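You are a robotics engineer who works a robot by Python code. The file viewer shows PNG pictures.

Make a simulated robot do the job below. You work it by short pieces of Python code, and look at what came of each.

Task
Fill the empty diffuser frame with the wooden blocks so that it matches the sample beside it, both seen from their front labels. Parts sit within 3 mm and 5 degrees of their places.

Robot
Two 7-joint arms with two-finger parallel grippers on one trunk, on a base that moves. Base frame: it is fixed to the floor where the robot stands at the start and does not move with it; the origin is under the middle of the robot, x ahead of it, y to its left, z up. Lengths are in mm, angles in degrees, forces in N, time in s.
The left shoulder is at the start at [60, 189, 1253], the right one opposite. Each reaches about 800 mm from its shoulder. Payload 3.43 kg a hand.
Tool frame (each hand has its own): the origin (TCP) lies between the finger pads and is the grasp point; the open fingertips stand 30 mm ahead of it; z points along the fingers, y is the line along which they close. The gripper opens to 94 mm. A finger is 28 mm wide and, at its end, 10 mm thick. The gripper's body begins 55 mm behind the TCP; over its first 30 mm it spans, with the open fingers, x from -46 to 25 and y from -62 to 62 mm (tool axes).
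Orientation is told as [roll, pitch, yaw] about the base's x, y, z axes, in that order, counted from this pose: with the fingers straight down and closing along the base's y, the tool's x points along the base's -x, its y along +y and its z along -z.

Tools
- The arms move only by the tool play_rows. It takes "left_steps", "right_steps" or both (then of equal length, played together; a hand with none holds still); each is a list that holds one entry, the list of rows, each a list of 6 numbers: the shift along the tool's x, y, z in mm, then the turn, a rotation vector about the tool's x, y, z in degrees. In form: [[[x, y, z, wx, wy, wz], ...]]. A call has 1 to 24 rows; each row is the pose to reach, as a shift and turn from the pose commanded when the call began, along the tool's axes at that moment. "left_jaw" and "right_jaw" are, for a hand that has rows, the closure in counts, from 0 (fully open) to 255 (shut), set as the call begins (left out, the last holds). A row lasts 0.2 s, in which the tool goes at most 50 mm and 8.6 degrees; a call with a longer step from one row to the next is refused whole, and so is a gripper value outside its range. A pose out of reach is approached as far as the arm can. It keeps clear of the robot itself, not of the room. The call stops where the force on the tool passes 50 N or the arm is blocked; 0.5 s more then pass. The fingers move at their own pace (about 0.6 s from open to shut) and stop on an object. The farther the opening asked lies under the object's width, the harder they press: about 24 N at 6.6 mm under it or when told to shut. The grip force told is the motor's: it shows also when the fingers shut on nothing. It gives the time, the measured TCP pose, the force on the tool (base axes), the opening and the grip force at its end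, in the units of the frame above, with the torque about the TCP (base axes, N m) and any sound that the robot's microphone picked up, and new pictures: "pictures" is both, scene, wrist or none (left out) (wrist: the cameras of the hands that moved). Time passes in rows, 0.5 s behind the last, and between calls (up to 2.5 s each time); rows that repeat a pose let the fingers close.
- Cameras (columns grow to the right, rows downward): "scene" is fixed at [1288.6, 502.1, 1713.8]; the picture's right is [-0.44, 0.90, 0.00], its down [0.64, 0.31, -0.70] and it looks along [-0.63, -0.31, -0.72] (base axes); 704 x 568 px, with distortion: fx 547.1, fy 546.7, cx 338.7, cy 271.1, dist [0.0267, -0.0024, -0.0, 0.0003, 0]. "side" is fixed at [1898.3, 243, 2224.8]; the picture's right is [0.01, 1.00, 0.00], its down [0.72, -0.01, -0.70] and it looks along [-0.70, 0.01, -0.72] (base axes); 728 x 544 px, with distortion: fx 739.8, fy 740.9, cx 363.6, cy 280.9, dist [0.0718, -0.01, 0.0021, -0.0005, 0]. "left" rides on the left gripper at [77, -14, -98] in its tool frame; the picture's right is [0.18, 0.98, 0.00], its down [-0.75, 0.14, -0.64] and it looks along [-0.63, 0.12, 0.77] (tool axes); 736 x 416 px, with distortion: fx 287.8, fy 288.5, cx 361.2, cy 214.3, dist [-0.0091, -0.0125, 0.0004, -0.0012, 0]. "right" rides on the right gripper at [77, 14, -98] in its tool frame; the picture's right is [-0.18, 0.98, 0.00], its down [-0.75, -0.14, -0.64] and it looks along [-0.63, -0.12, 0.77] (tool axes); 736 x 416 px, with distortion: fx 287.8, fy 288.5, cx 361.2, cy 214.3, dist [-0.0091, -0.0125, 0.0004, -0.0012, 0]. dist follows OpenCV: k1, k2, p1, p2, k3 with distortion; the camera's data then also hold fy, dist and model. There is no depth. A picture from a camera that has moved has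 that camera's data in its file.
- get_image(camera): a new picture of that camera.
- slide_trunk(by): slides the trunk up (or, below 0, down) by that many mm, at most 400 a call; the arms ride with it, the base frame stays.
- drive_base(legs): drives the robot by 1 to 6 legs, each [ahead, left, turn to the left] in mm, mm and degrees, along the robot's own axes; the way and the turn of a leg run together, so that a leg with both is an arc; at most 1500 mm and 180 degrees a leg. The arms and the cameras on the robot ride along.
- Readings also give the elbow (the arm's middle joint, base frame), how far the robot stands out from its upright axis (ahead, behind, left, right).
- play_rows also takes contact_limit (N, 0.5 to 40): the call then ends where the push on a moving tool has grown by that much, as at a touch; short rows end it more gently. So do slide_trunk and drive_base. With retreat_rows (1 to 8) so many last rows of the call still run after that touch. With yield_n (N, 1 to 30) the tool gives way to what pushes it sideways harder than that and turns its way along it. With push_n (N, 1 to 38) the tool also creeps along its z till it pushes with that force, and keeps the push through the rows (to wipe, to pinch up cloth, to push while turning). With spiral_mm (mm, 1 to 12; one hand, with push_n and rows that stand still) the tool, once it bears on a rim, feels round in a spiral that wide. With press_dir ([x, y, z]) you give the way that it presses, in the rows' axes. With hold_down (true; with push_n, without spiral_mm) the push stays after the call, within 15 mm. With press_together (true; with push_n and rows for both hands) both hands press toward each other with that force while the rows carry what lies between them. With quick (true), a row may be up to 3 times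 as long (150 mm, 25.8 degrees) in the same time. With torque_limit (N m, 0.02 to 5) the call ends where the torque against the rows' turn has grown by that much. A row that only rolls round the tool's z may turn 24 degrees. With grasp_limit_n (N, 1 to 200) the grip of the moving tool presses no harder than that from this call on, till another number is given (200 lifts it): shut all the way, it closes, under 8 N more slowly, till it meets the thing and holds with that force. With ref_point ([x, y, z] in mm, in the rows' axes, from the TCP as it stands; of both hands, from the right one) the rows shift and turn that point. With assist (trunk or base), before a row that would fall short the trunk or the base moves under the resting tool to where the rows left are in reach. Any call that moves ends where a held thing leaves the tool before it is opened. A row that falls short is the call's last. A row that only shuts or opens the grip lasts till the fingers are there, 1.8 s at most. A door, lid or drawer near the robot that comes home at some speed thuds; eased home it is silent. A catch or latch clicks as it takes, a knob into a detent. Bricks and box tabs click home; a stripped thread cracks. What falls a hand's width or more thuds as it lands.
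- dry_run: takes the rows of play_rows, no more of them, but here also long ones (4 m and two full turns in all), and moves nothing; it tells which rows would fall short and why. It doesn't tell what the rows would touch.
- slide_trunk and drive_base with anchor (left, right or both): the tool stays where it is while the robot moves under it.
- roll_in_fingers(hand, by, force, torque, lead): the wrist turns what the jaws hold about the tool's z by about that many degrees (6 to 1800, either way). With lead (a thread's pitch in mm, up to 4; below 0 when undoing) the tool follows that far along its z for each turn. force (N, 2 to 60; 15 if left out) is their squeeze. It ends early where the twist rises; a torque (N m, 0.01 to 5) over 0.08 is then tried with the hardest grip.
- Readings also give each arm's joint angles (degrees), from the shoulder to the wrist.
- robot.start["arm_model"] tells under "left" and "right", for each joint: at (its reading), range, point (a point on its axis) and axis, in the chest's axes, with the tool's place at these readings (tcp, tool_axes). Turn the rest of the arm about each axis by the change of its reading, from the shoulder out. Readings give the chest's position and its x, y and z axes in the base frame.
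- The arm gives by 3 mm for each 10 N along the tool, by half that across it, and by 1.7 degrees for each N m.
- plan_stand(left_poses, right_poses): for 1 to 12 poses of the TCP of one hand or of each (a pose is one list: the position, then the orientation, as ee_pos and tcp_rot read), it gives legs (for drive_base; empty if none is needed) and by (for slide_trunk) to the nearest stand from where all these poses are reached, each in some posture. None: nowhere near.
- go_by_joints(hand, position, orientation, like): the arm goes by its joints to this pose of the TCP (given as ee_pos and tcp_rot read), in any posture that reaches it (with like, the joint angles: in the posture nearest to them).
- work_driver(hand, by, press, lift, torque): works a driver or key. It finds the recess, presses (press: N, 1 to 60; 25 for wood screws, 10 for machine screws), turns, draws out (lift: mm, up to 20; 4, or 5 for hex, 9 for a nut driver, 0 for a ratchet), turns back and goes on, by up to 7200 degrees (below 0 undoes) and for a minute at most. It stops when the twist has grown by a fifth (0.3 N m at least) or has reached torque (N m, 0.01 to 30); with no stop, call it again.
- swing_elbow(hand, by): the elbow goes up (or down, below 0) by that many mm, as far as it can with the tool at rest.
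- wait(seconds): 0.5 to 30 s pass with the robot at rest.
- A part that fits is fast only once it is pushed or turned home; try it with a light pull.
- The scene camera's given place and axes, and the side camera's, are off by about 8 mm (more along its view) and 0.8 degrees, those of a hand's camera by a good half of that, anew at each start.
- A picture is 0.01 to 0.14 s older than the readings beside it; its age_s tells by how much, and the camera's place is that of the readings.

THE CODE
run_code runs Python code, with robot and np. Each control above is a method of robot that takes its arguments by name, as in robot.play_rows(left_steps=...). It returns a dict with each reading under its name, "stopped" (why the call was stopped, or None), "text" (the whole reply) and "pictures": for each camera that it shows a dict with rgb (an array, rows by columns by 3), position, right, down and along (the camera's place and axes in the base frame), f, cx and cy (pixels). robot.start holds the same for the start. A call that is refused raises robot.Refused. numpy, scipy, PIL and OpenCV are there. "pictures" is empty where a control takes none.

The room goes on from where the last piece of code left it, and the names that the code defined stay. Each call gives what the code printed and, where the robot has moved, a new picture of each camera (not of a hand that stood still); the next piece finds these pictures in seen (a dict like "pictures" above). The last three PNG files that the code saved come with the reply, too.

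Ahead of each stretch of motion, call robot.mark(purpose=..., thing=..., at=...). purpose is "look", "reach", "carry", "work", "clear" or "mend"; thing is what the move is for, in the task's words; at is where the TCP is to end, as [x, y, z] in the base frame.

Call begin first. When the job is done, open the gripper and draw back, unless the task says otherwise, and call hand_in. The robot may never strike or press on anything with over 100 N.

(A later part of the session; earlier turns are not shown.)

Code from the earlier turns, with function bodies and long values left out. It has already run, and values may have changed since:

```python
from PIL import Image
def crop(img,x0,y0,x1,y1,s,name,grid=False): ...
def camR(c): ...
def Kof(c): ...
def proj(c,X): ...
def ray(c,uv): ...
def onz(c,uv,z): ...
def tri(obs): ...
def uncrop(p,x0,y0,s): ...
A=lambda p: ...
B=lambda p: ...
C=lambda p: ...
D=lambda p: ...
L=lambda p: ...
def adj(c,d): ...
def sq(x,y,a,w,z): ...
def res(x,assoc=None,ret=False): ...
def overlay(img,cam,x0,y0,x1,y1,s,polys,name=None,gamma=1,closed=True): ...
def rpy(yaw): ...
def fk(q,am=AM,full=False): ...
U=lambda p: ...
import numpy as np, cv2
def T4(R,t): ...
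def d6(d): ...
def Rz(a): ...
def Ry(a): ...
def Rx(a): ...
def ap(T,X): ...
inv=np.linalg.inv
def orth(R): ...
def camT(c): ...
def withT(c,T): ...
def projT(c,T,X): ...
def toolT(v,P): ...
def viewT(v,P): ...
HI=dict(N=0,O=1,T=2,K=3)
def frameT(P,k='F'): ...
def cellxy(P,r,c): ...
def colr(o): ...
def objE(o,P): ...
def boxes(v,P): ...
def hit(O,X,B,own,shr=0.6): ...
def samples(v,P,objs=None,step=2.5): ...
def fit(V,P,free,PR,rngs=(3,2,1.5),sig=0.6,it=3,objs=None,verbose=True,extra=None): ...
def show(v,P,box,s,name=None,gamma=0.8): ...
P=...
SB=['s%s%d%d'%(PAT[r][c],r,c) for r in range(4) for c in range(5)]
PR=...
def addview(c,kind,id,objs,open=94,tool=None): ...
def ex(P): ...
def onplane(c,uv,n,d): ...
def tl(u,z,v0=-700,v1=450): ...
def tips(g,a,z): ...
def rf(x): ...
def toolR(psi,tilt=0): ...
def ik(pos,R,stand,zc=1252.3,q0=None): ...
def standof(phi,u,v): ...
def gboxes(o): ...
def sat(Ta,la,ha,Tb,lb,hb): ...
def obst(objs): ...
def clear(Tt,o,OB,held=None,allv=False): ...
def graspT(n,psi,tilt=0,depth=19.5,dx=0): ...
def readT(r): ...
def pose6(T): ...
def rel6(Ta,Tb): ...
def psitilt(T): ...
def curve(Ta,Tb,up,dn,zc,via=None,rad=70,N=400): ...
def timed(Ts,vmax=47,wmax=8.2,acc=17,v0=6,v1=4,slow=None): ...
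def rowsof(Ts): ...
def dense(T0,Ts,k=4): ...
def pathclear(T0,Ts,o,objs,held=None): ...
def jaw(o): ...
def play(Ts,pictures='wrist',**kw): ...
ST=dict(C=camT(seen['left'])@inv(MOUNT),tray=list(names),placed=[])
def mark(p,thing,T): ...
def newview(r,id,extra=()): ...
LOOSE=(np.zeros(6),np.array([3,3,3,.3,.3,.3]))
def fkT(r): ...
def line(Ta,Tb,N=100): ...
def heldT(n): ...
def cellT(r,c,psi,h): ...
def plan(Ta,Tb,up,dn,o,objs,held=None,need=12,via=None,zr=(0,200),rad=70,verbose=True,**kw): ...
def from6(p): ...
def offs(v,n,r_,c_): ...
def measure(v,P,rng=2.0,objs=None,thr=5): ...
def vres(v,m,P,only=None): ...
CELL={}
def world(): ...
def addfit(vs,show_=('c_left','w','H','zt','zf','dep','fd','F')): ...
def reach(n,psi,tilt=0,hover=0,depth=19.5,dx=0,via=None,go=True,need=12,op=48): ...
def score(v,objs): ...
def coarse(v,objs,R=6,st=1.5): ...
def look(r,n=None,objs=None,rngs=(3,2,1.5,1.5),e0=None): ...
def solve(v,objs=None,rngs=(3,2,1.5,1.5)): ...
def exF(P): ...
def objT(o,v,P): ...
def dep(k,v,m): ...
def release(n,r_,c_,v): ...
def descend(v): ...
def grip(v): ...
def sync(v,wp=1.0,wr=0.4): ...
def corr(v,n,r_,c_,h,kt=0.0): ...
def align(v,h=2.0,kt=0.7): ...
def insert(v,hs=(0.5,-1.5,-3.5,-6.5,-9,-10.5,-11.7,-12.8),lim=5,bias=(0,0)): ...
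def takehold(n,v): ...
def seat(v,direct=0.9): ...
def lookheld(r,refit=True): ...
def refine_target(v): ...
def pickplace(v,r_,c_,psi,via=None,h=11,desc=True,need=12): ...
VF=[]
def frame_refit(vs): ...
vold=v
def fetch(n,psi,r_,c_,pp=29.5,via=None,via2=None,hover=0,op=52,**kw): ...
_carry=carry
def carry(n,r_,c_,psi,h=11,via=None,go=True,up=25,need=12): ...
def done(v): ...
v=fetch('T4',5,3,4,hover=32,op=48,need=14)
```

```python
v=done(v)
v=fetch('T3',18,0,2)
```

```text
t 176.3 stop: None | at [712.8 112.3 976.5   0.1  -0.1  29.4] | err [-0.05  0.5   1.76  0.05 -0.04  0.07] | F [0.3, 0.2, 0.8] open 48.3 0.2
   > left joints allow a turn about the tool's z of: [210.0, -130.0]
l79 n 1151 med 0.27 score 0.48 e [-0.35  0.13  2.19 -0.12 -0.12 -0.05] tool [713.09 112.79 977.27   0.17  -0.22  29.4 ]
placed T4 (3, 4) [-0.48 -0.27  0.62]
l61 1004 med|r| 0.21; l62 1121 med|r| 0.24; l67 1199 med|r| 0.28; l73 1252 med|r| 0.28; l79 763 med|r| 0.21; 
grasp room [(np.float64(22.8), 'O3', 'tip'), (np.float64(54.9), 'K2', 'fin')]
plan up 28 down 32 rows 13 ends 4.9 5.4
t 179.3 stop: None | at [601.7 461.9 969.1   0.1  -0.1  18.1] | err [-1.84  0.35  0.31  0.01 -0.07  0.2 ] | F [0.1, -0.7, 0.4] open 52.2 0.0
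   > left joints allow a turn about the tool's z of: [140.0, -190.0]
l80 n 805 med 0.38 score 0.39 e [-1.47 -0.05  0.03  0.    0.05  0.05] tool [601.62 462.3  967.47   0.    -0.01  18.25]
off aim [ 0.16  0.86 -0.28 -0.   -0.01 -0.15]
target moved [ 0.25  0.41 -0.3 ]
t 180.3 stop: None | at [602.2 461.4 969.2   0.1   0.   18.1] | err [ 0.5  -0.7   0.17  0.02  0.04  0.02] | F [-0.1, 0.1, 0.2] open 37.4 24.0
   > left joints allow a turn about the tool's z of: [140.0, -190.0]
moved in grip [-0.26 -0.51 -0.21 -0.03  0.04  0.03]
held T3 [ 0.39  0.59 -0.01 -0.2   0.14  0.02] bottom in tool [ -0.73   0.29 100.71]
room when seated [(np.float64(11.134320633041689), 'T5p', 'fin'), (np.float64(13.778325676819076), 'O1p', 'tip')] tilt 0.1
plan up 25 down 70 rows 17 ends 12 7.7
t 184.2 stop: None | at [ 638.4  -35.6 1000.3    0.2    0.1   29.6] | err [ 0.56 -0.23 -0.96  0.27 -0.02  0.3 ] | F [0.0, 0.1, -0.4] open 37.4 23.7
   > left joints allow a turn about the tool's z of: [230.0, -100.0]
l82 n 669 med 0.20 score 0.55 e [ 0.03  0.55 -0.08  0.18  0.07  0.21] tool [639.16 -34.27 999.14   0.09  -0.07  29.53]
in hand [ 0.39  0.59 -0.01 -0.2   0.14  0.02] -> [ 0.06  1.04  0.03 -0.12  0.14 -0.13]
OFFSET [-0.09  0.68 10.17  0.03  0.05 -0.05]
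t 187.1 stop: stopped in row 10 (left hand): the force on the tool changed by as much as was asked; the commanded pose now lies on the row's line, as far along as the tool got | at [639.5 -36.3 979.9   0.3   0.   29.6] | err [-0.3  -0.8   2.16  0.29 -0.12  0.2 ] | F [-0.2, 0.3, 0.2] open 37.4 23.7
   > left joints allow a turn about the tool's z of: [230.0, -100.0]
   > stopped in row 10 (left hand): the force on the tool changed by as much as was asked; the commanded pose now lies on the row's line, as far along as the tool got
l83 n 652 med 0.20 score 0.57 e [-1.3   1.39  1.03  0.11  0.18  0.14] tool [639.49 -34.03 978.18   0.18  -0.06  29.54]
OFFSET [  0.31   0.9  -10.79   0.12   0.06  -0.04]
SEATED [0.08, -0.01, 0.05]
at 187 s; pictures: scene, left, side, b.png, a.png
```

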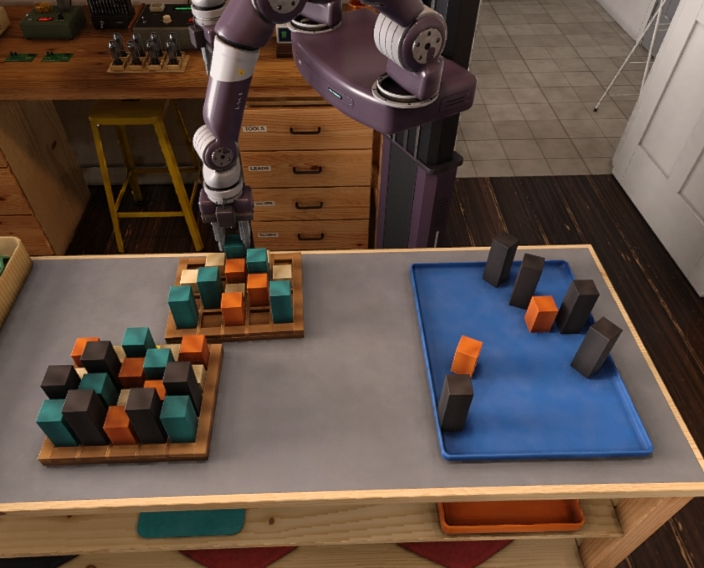

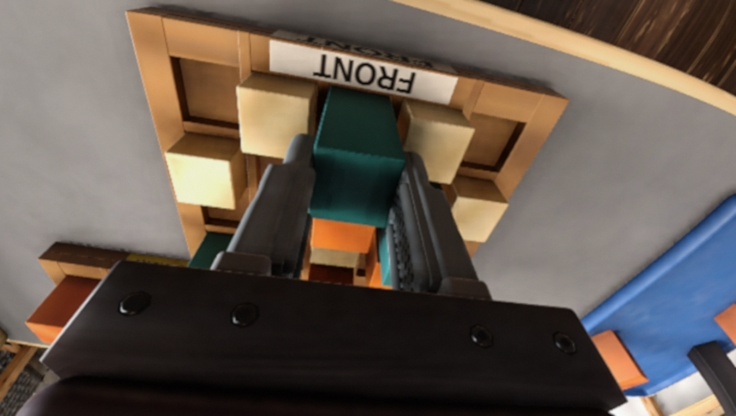

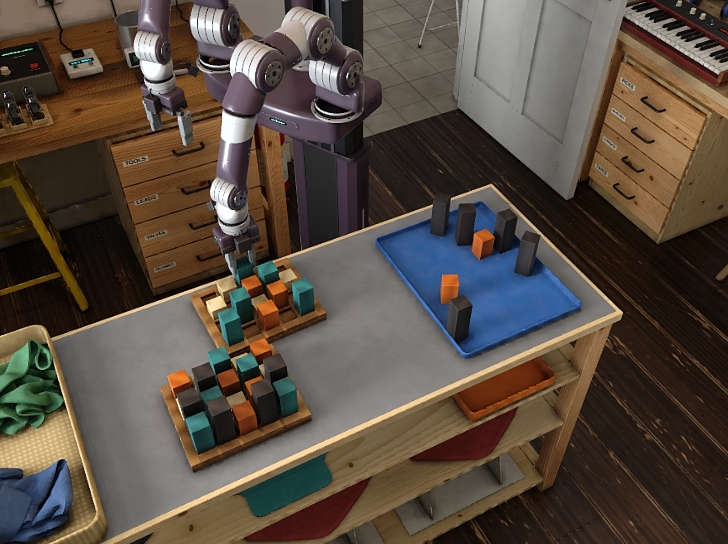

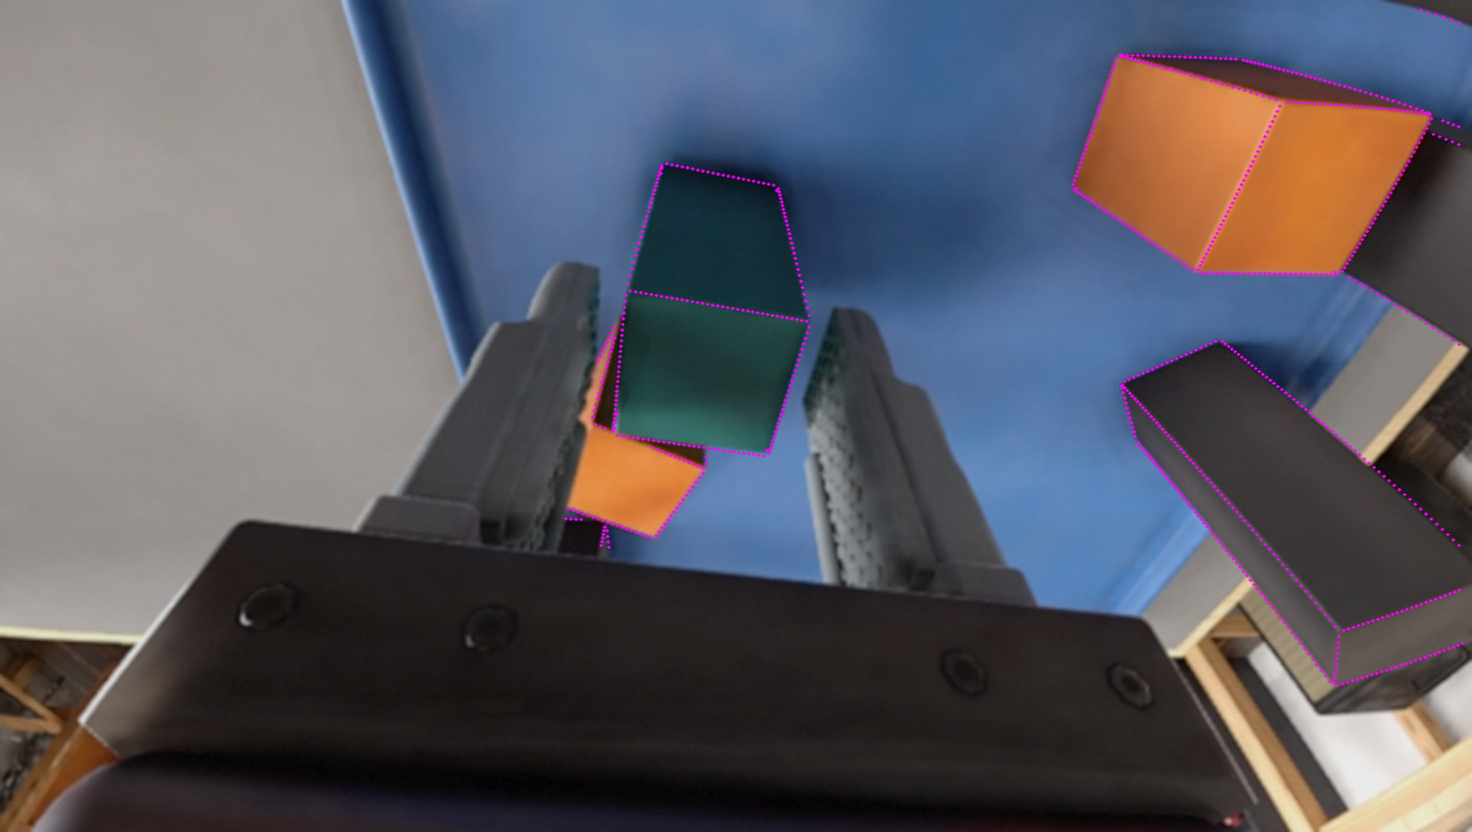

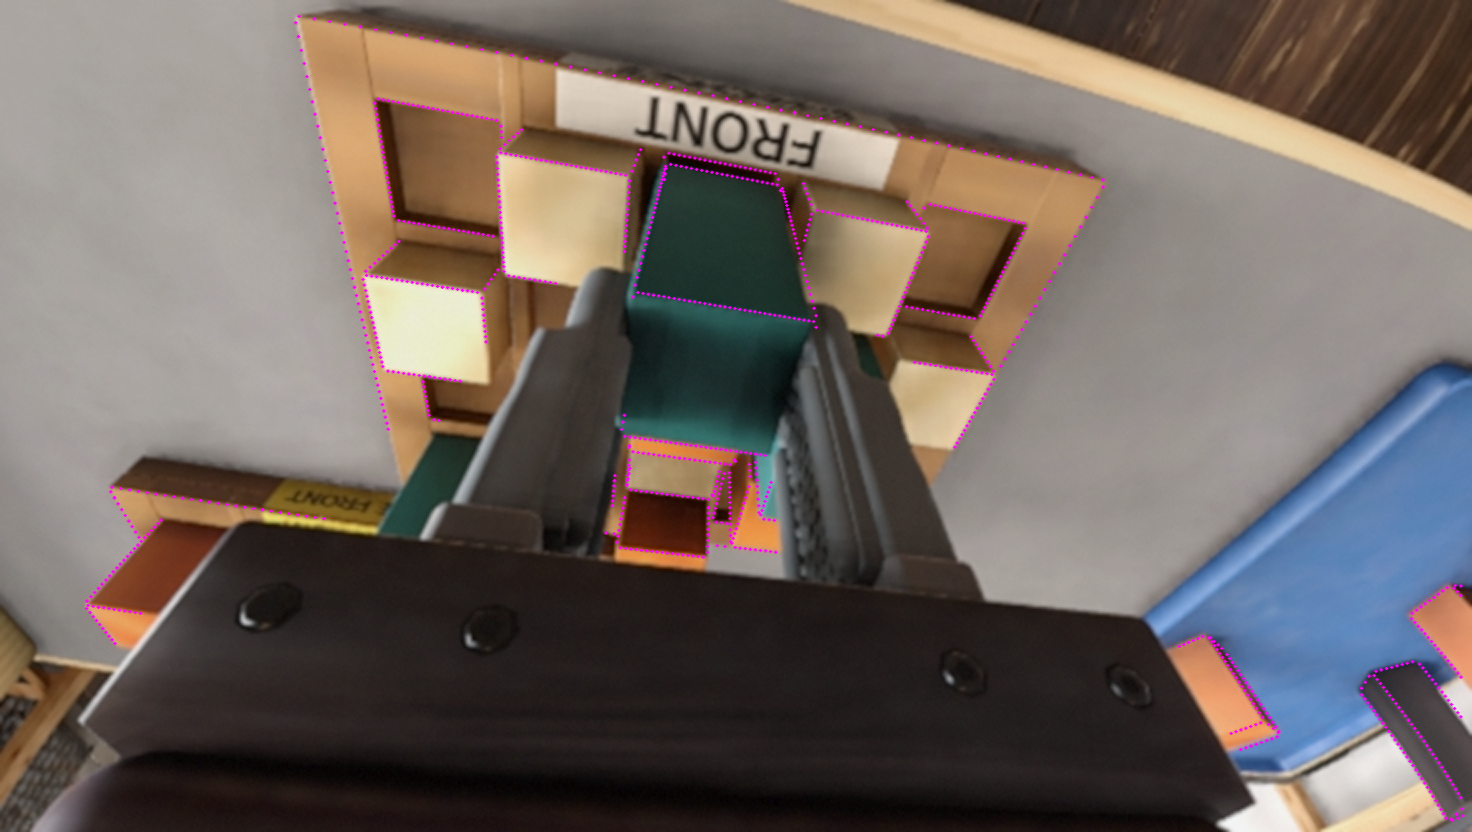

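```python
for n in list(CELL)+['T3']:
    Hh=heldT(n);top=ap(Hh,[0,0,P['H'][HI[n[0]]]-10]);R=Hh[:3,:3]
    print(n,'bottom',Hh[:3,3],'y at pads %.2f'%top[1],'block y axis in tool (deg): x %.2f z %.2f'%(np.degrees(R[0,1]),np.degrees(R[2,1])))
HP=np.array([1.,.06,0.1,.04,.15,.06])
def takehold(n,v):
    Tt=toolT(v,P);ps,ti=psitilt(Tt);Tb=objT(n,v,P)
    Tb[:3,:3]=Rz(ps);Hh=inv(Tt)@Tb;Hh[1,3]=-0.38;Hh[:3,:3]=toolR(0,ti).T
    P['_h'+n+'h']=Hh;P[n+'h']=np.zeros(6)
    if n in ST['tray']: ST['tray'].remove(n)
    v['objs']=[o for o in v['objs'] if o!=n]+[n+'h']
    PR[n+'h']=(np.zeros(6),HP)
    fit([v],P,[n+'h'],PR,rngs=(3,2,1.5),objs=[n+'h'],verbose=False)
    print('held',n,P[n+'h'],'bottom in tool',heldT(n)[:3,3])
P['T3h'][1]=-0.1
v=done(v)
```

```text
N1 bottom [-1.39 -0.14 54.01] y at pads -0.37 block y axis in tool (deg): x -0.15 z -0.43
N3 bottom [ 1.16 -0.31 50.26] y at pads -0.29 block y axis in tool (deg): x 0.15 z 0.03
O5 bottom [14.98 -0.41 73.56] y at pads -0.39 block y axis in tool (deg): x 0.05 z 0.00
N5 bottom [ 2.95 -0.37 48.59] y at pads -0.42 block y axis in tool (deg): x -0.07 z -0.07
N4 bottom [ 0.03 -0.49 49.4 ] y at pads -0.33 block y axis in tool (deg): x -0.04 z 0.31
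N2 bottom [-0.27 -0.4  51.59] y at pads -0.40 block y axis in tool (deg): x 0.05 z -0.00
O4 bottom [ 7.85 -0.42 75.63] y at pads -0.36 block y axis in tool (deg): x 0.15 z 0.04
O1 bottom [ 0.87 -0.53 73.87] y at pads -0.43 block y axis in tool (deg): x 0.12 z 0.11
T2 bottom [ -0.18  -0.37 100.34] y at pads -0.47 block y axis in tool (deg): x -0.14 z -0.07
T1 bottom [  1.84  -0.54 100.69] y at pads -0.38 block y axis in tool (deg): x 0.11 z 0.12
T5 bottom [  1.84  -0.34 102.42] y at pads -0.43 block y axis in tool (deg): x 0.09 z -0.06
T4 bottom [-1.07 -0.26 99.95] y at pads -0.50 block y axis in tool (deg): x 0.09 z -0.17
T3 bottom [ -0.4    0.74 100.67] y at pads 0.83 block y axis in tool (deg): x -0.13 z 0.06
t 187.7 stop: None | at [638.8 -36.1 978.6   0.3   0.1  29.6] | err [ 0.2  -1.82  0.85  0.26 -0.08  0.12] | F [0.6, -0.1, 0.5] open 48.2 0.1
   > left joints allow a turn about the tool's z of: [230.0, -100.0]
l84 n 868 med 0.26 score 0.52 e [0.09 0.64 0.78 0.   0.02 0.07] tool [639.29 -35.34 978.25   0.25  -0.18  29.53]
placed T3 (0, 2) [-0.35 -0.25  0.3 ]
l61 996 med|r| 0.21; l62 1121 med|r| 0.24; l67 1200 med|r| 0.28; l73 1251 med|r| 0.28; l79 761 med|r| 0.21; l84 827 med|r| 0.21;
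at 188 s; pictures: scene, left, side
```

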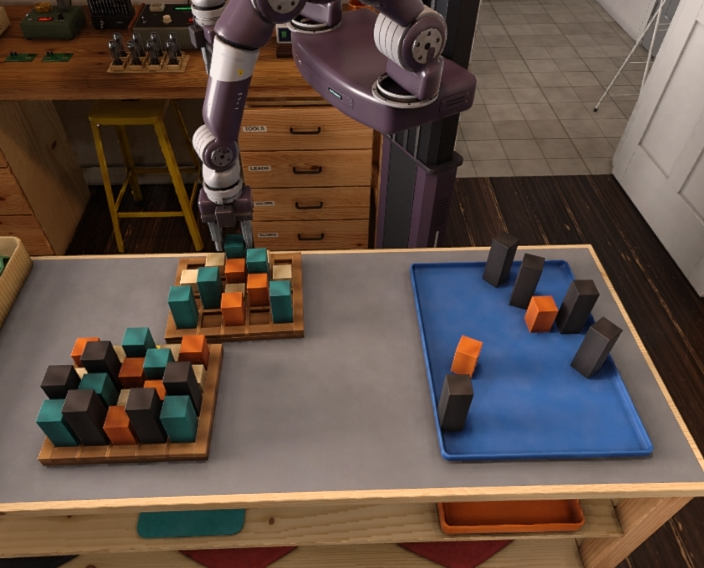

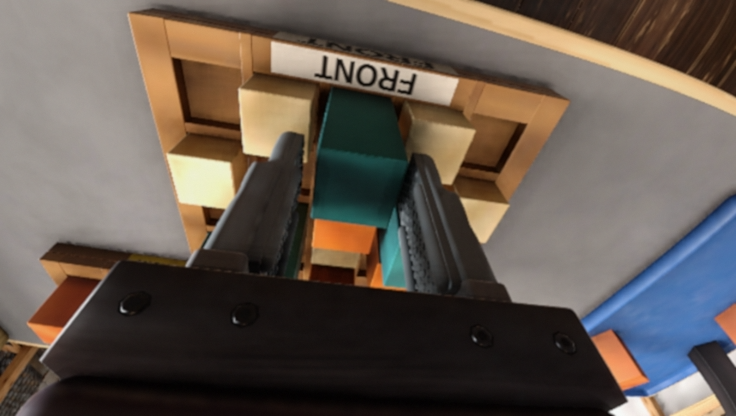

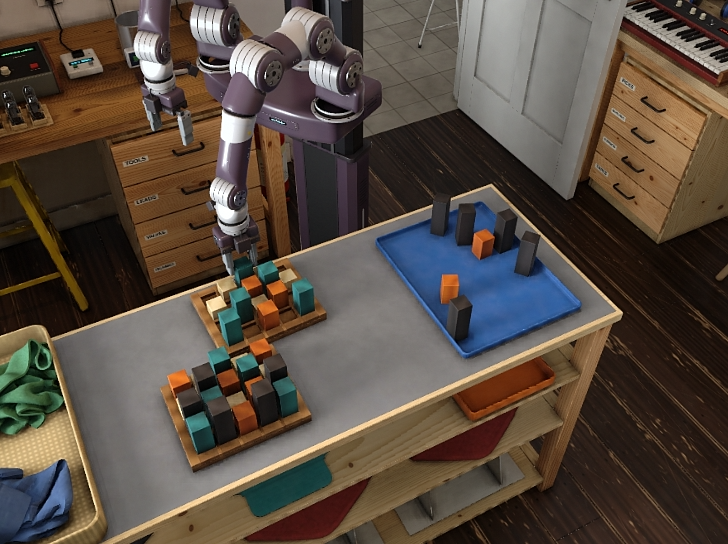

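```python
v=fetch('O3',0,0,0,depth=18)
```

```text
grasp room [(np.float64(31.9), 'K5', 'fin'), (np.float64(111.0), 'O2', 'fin')]
plan up 28 down 32 rows 16 ends 4.1 5.4
t 191.2 stop: None | at [666.9 466.  944.9  -0.1   0.   -1.2] | err [ 0.12 -0.73 -0.42 -0.11 -0.15 -0.21] | F [-0.8, 0.0, 0.5] open 52.5 0.1
   > left joints allow a turn about the tool's z of: [130.0, -210.0]
l85 n 312 med 0.18 score 0.42 e [-0.94  0.43 -0.45  0.01  0.03 -0.08] tool [666.27 465.23 943.82  -0.12  -0.12  -1.09]
off aim [-1.07 -0.31 -0.03  0.12 -0.12  0.13]
target moved [0.02 0.13 0.42]
t 191.8 stop: None | at [667.  465.8 945.   -0.1   0.1  -1.2] | err [ 0.23 -0.93 -0.37 -0.12 -0.04 -0.2 ] | F [0.7, -0.6, 1.1] open 37.0 23.4
   > left joints allow a turn about the tool's z of: [130.0, -210.0]
moved in grip [ 0.07 -0.02 -0.   -0.01  0.01  0.01]
held O3 [-0.23  0.09  0.03 -0.03 -0.12 -0.  ] bottom in tool [ 1.38 -0.29 76.69]
room when seated [(np.float64(6.805105500443222), 'N3p', 'tip'), (np.float64(10.668053306899463), 'N1p', 'tip')] tilt -0.0
plan up 25 down 100 rows 19 ends 12 7.7
t 196.1 stop: None | at [ 685.  -112.5  976.3    0.1   -0.1   29.4] | err [-0.34 -0.67 -0.26 -0.02 -0.26  0.  ] | F [-0.7, 0.2, -0.3] open 37.0 23.9
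   > left joints allow a turn about the tool's z of: [240.0, -100.0]
l87 n 694 med 0.35 score 0.44 e [-0.13  1.61  0.29  0.03 -0.12  0.1 ] tool [ 684.74 -111.91  975.43   -0.05   -0.36   29.36]
in hand [-0.23  0.09  0.03 -0.03 -0.12 -0.  ] -> [-0.29  0.01 -0.    0.01 -0.15  0.01]
OFFSET [-0.05  1.05 10.4  -0.04 -0.41 -0.09]
t 196.7 stop: None | at [ 684.8 -114.1  967.5    0.1   -0.1   29.4] | err [-0.22 -0.4  -0.31  0.11 -0.27 -0.1 ] | F [-0.7, 0.6, 0.1] open 37.0 24.2
   > left joints allow a turn about the tool's z of: [240.0, -100.0]
l88 n 659 med 0.32 score 0.42 e [ 0.13  1.05  0.92  0.1  -0.11  0.09] tool [ 685.42 -113.16  967.35    0.01   -0.36   29.33]
OFFSET [-0.05 -0.29  2.33  0.02 -0.41 -0.11]
t 198.6 stop: None | at [ 685.7 -114.7  954.     0.1    0.    29.3] | err [-0.12  0.58  1.11  0.05 -0.13 -0.28] | F [-1.5, -0.4, 2.7] open 37.0 24.1
   > left joints allow a turn about the tool's z of: [240.0, -100.0]
l89 n 617 med 0.27 score 0.42 e [ 1.09  0.67  0.05  0.13 -0.24  0.02] tool [ 684.68 -112.76  954.51   -0.07   -0.35   29.31]
OFFSET [ -0.53   0.31 -10.52  -0.07  -0.39  -0.13]
SEATED [-0.08, 0.09, -0.03]
at 199 s; pictures: scene, left, side, b.png, a.png
```

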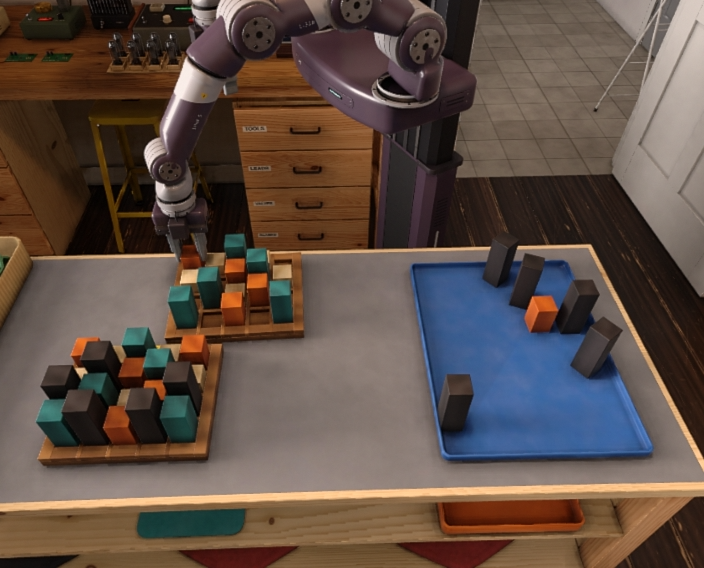

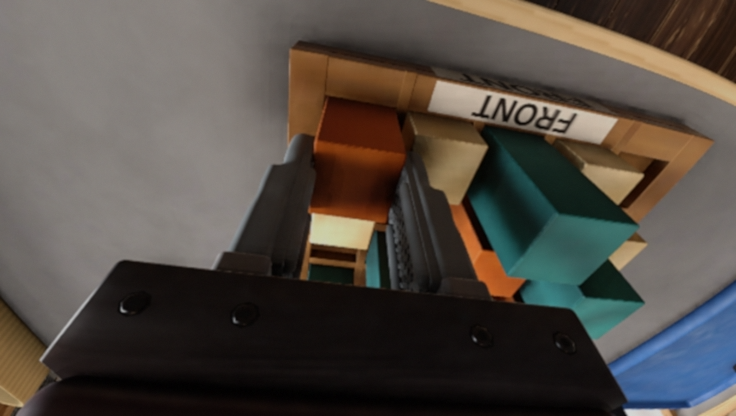

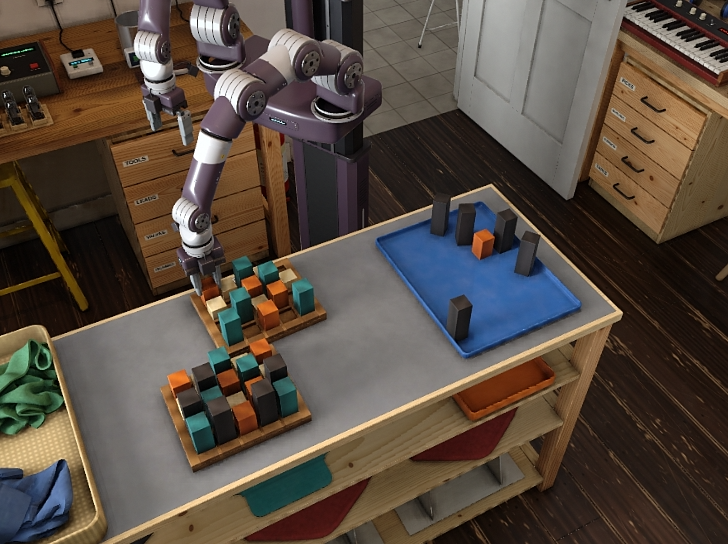

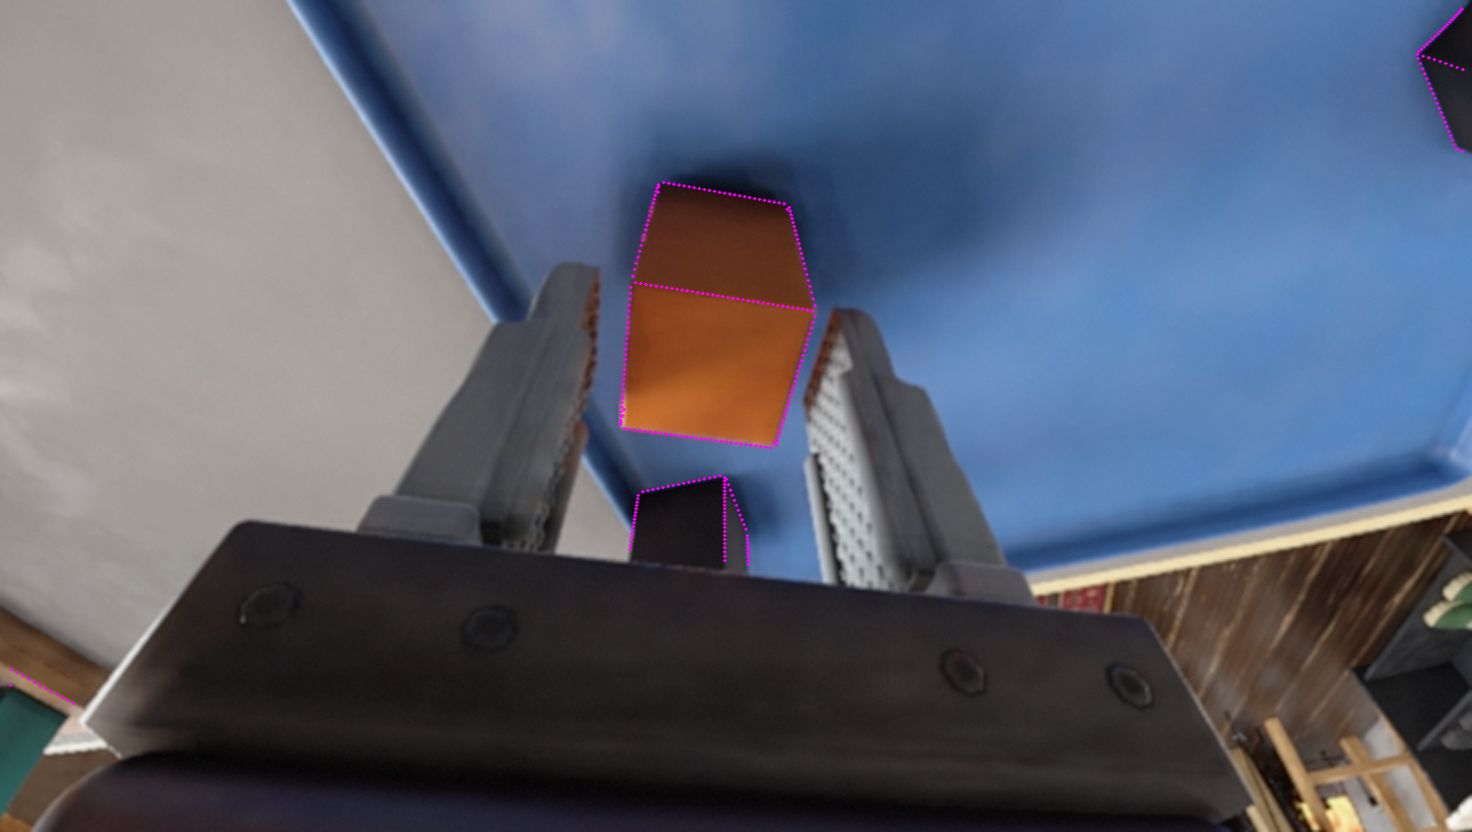

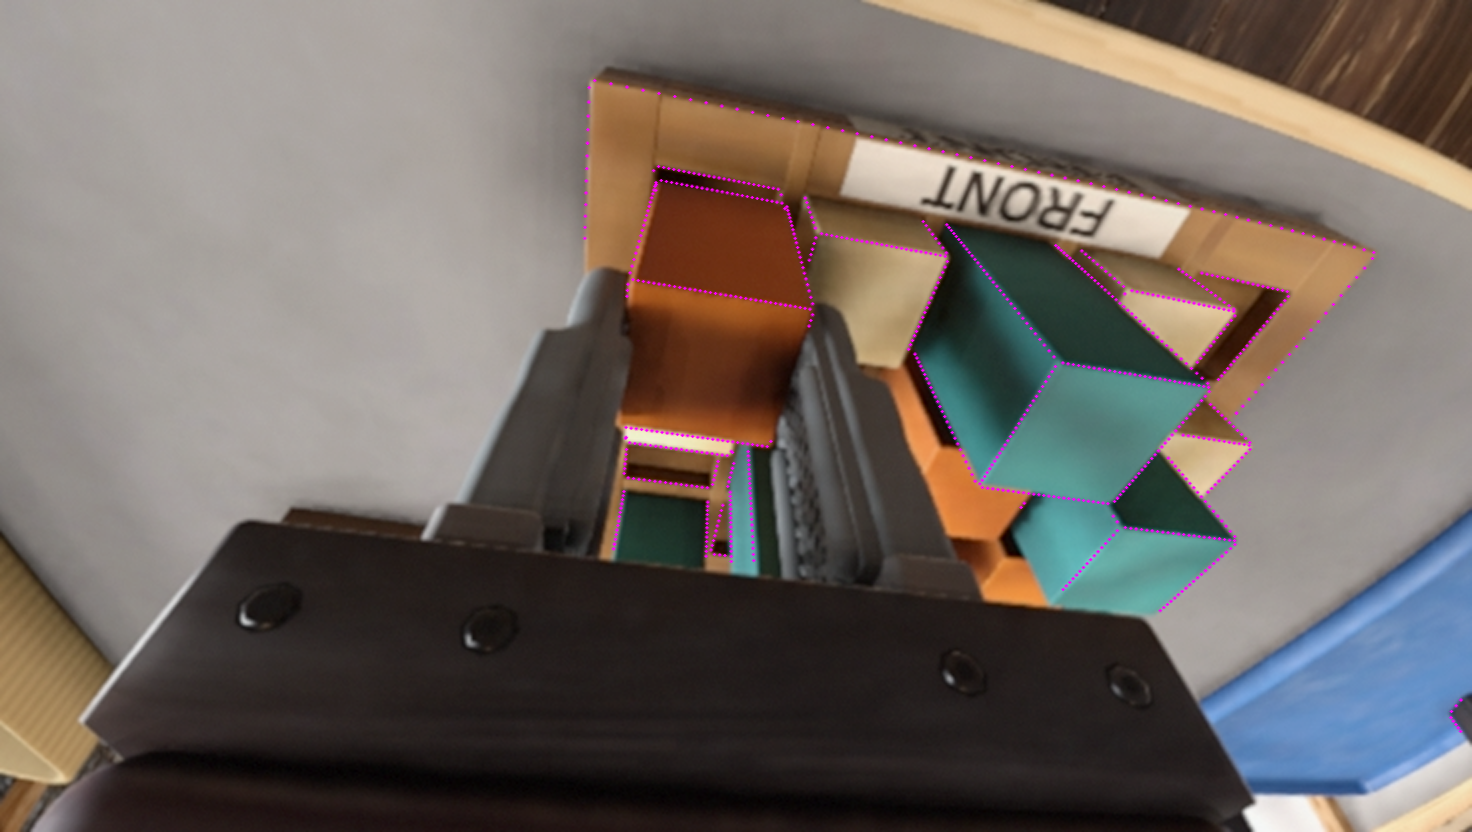

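```python
v=done(v)
v=reach('K3',27,op=52,depth=18.5)
if v:
    refine_target(v);show(v,P,(0,0,736,416),2,'b.png')
    d=rel6(graspT(*ST['G']),toolT(v,P));print(d)
    if ST['r']['stopped'] is None and v['q']<0.5 and np.abs(d[:3]).max()<3.5:
        v=grip(v);ST['vg']=v;show(v,P,(230,20,490,260),4,'c.png',gamma=0.5)
        v=carry('K3',2,0,29.5,h=16)
        if v: show(v,P,(0,0,736,416),2,'a.png',gamma=0.6)
```

```text
t 199.2 stop: None | at [ 685.  -113.3  954.5    0.1    0.    29.9] | err [ 0.38 -2.15 -0.41  0.15 -0.14  0.33] | F [0.5, 0.5, -0.5] open 48.1 0.0
   > left joints allow a turn about the tool's z of: [240.0, -100.0]
l90 n 590 med 0.31 score 0.43 e [-0.57  2.18  0.97  0.18 -0.13  0.13] tool [ 684.47 -112.73  953.14   -0.03   -0.25   29.82]
placed O3 (0, 0) [-0.8   0.54  0.44]
l61 999 med|r| 0.22; l62 1117 med|r| 0.24; l67 1205 med|r| 0.29; l73 1252 med|r| 0.28; l79 761 med|r| 0.21; l84 829 med|r| 0.22; l90 759 med|r| 0.28; 
grasp room [(np.float64(29.8), 'K2', 'fin'), (np.float64(30.9), 'O2', 'tip')]
plan up 28 down 32 rows 21 ends 5.1 5.4
t 204.0 stop: None | at [486.3 621.1 994.5   0.    0.   26.3] | err [ 0.45 -0.32  0.66  0.05 -0.06  0.04] | F [-0.4, 1.3, -1.7] open 51.8 0.0
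   > left joints allow a turn about the tool's z of: [120.0, -210.0]
l91 n 599 med 0.22 score 0.39 e [-0.3   0.57 -0.73  0.02 -0.04  0.1 ] tool [486.03 621.74 994.63   0.03  -0.1   26.13]
off aim [-0.56  0.09 -1.4  -0.03 -0.1   0.06]
target moved [-0.06  0.09  0.17]
[-0.57  0.07 -1.42 -0.   -0.08  0.24]
t 205.2 stop: None | at [487.3 620.4 993.3   0.1   0.   26.3] | err [ 1.08 -0.6   0.46 -0.01 -0.14  0.08] | F [0.3, 0.2, 0.4] open 37.3 24.5
   > left joints allow a turn about the tool's z of: [130.0, -210.0]
moved in grip [-0.35 -0.26 -0.12 -0.01  0.06 -0.01]
held K3 [ 0.44  0.02  0.05 -0.04  0.14  0.01] bottom in tool [  0.52  -0.36 127.61]
room when seated [(np.float64(7.8758324046592065), 'T1p', 'tip'), (np.float64(11.94437456804361), 'T2p', 'tip')] tilt 0.2
plan up 55 down 70 rows 22 ends 12 7.9
t 210.7 stop: None | at [ 764.   -69.5 1032.    -0.1    0.    29.5] | err [-0.39 -0.03 -0.24 -0.19 -0.13  0.18] | F [-0.3, 0.1, -0.7] open 37.3 23.3
   > left joints allow a turn about the tool's z of: [230.0, -110.0]
l93 n 1091 med 0.33 score 0.48 e [-0.04  0.17  1.19  0.    0.03  0.09] tool [ 764.06  -68.03 1030.47   -0.19   -0.27   29.53]
in hand [ 0.44  0.02  0.05 -0.04  0.14  0.01] -> [ 0.45  0.08  0.06 -0.06  0.15 -0.01]
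OFFSET [-0.06 -0.03 14.58 -0.25 -0.1   0.07]
at 211 s; pictures: scene, left, side, b.png, c.png, a.png
```

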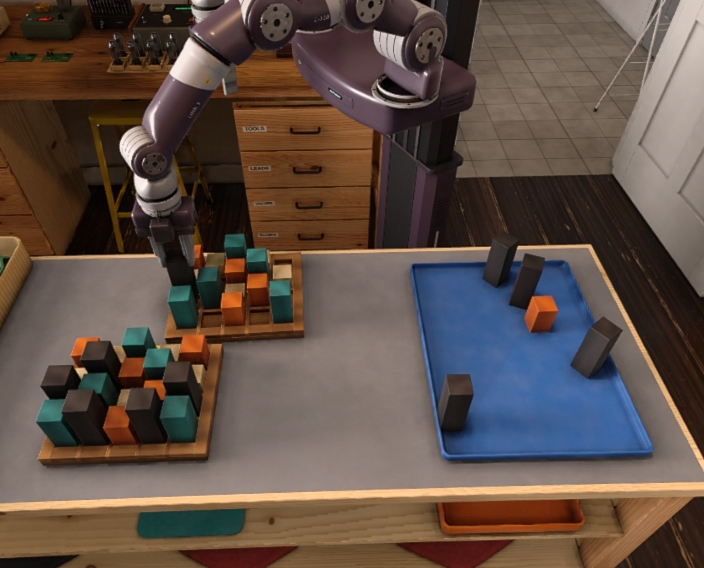

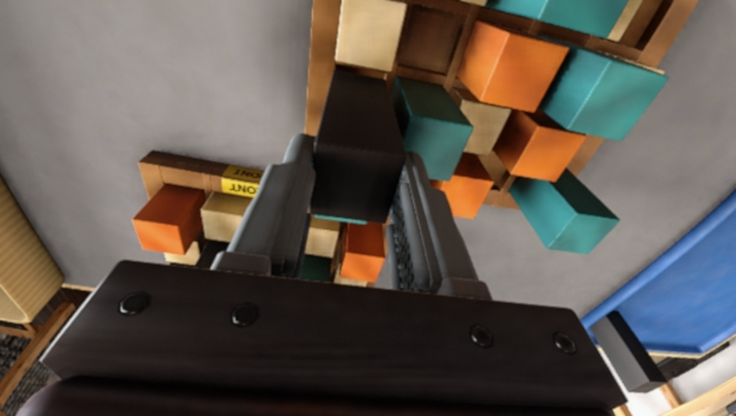

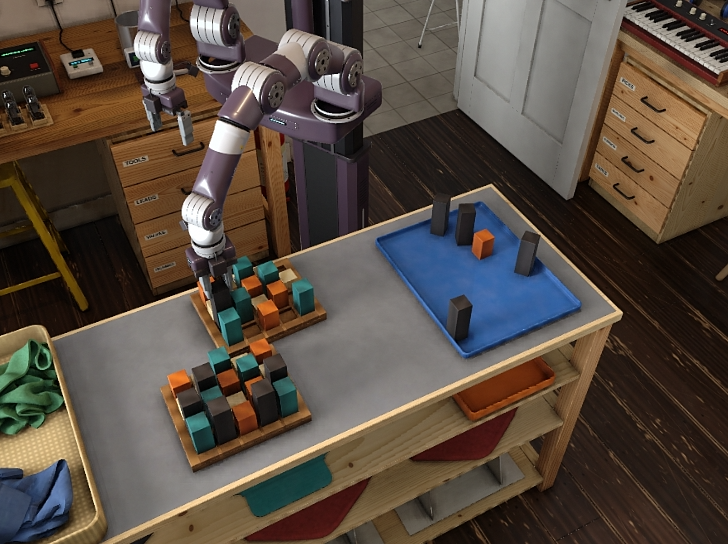

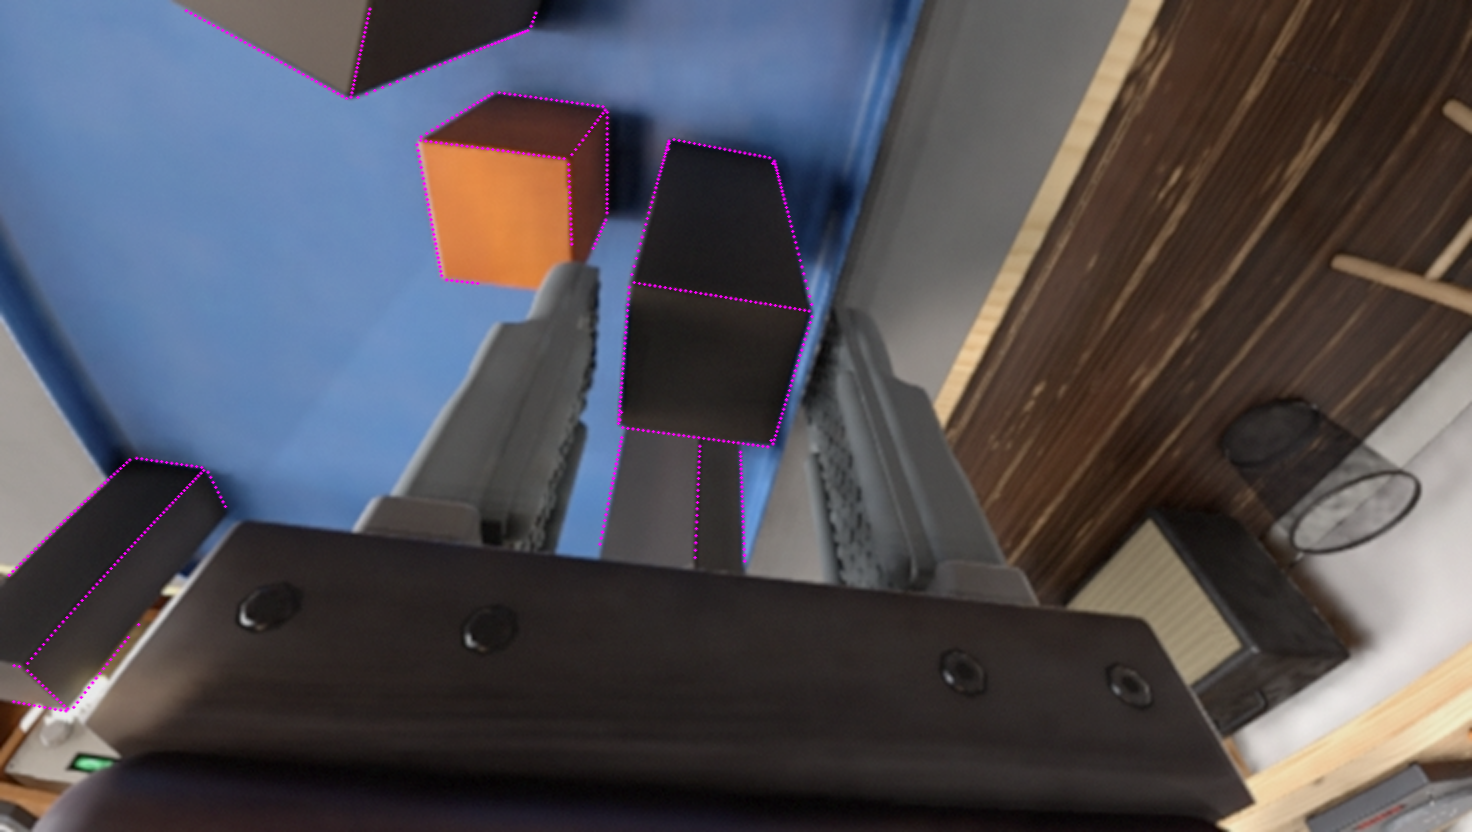

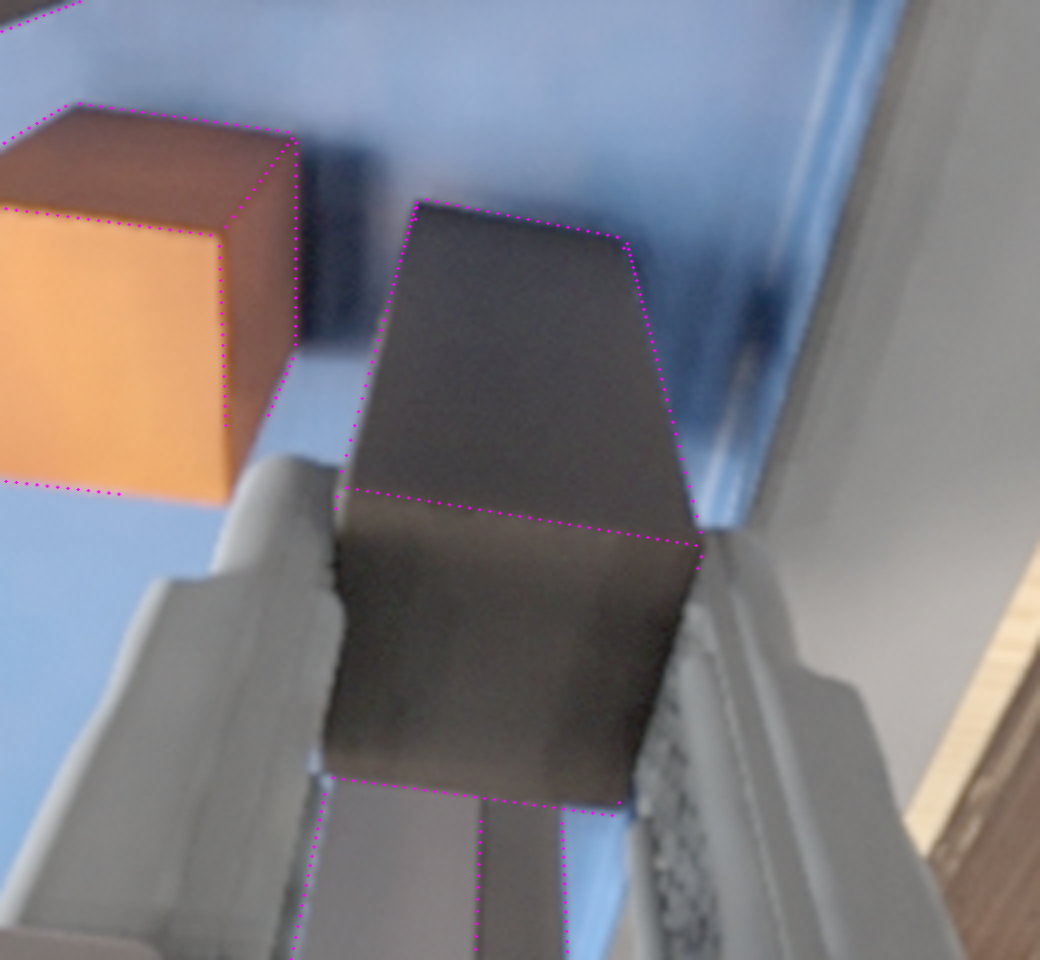

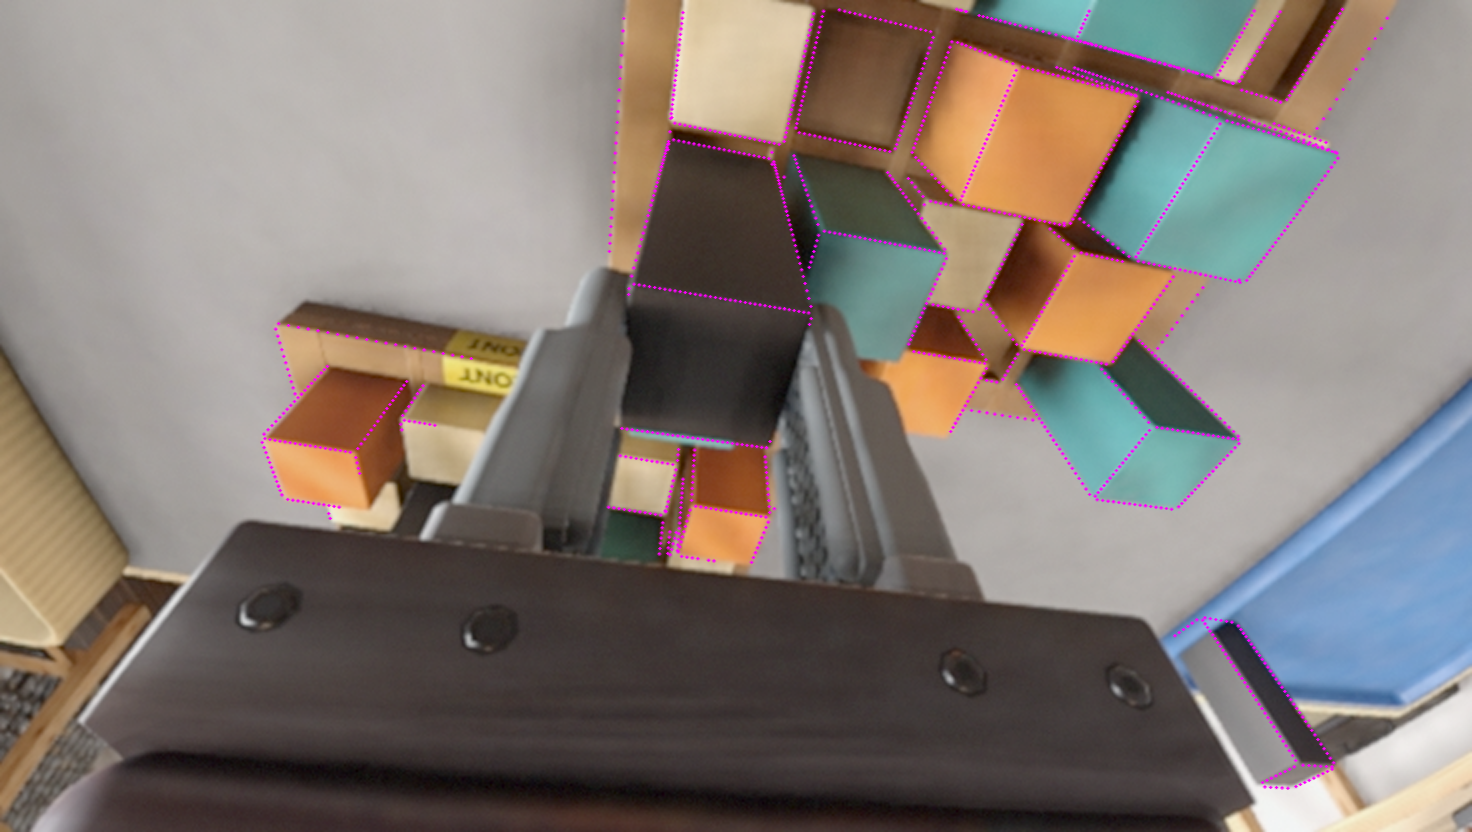

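```python
v=seat(v)
```

```text
t 212.6 stop: stopped in row 7 (left hand): the force on the tool changed by as much as was asked; the commanded pose now lies on the row's line, as far along as the tool got | at [ 764.   -68.8 1014.1   -0.2   -0.3   29.4] | err [ 0.06 -0.72  9.2  -0.2  -0.33  0.11] | F [-0.2, 0.8, -0.8] open 37.3 24.7
   > left joints allow a turn about the tool's z of: [230.0, -110.0]
   > stopped in row 7 (left hand): the force on the tool changed by as much as was asked; the commanded pose now lies on the row's line, as far along as the tool got
l94 n 1229 med 0.32 score 0.51 e [ 0.19  1.2   0.17 -0.03  0.11 -0.01] tool [ 763.75  -67.83 1013.55   -0.17   -0.39   29.51]
OFFSET [ 0.03  0.34 -2.35 -0.24 -0.22  0.05]
NOT SEATED [0.05, -0.06, -0.03]
at 213 s; pictures: scene, left, side
```

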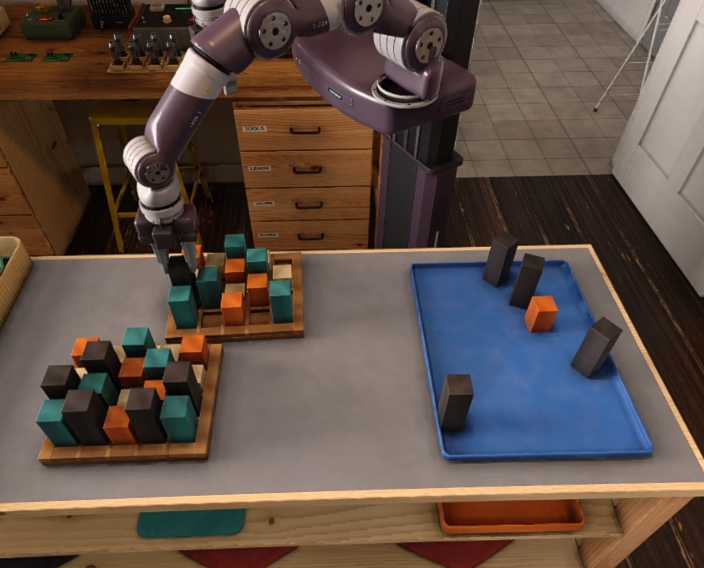

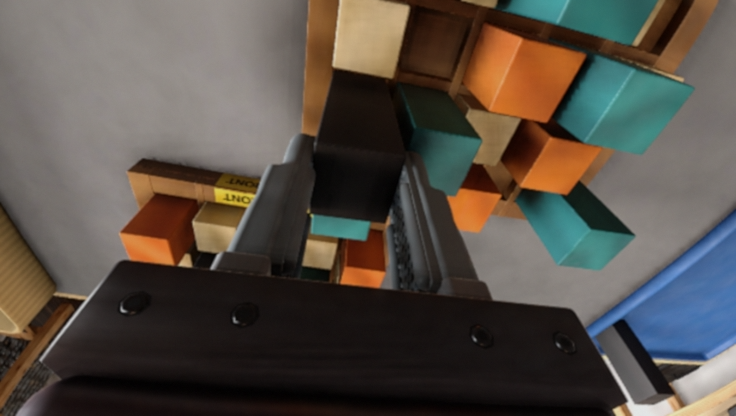

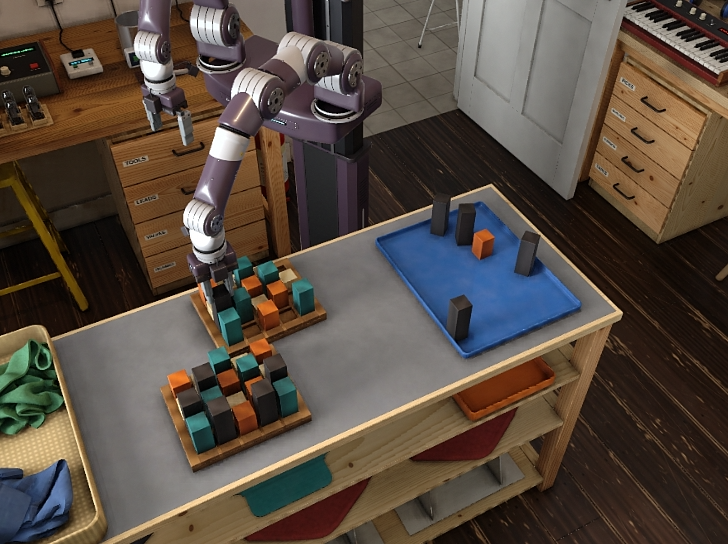

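```python
old=P['K3h'].copy()
fit([v],P,['K3h'],{'K3h':(old,np.array([1.5,.1,2,.05,1,.1]))},rngs=(4,3,2,1.5),objs=['K3h']);print(old,P['K3h'],offs(v,'K3',2,0)[0])
vh=[None]
a=show(v,P,(270,30,450,250),5,gamma=0.5)
b=cv2.resize((255*(ST['vg']['img'][30:250,270:450]/255.)**0.5).astype(np.uint8),None,fx=5,fy=5,interpolation=cv2.INTER_CUBIC)
Image.fromarray(np.hstack([a,b])).save('a.png')
```

```text
l94 98 med|r| 0.16; 
[ 0.45  0.08  0.06 -0.06  0.15 -0.01] [ 0.6   0.17  0.4  -0.12 -0.04  0.  ] [ 0.18  0.43 -2.   -0.29 -0.41  0.06]
at 213 s; pictures: a.png
```

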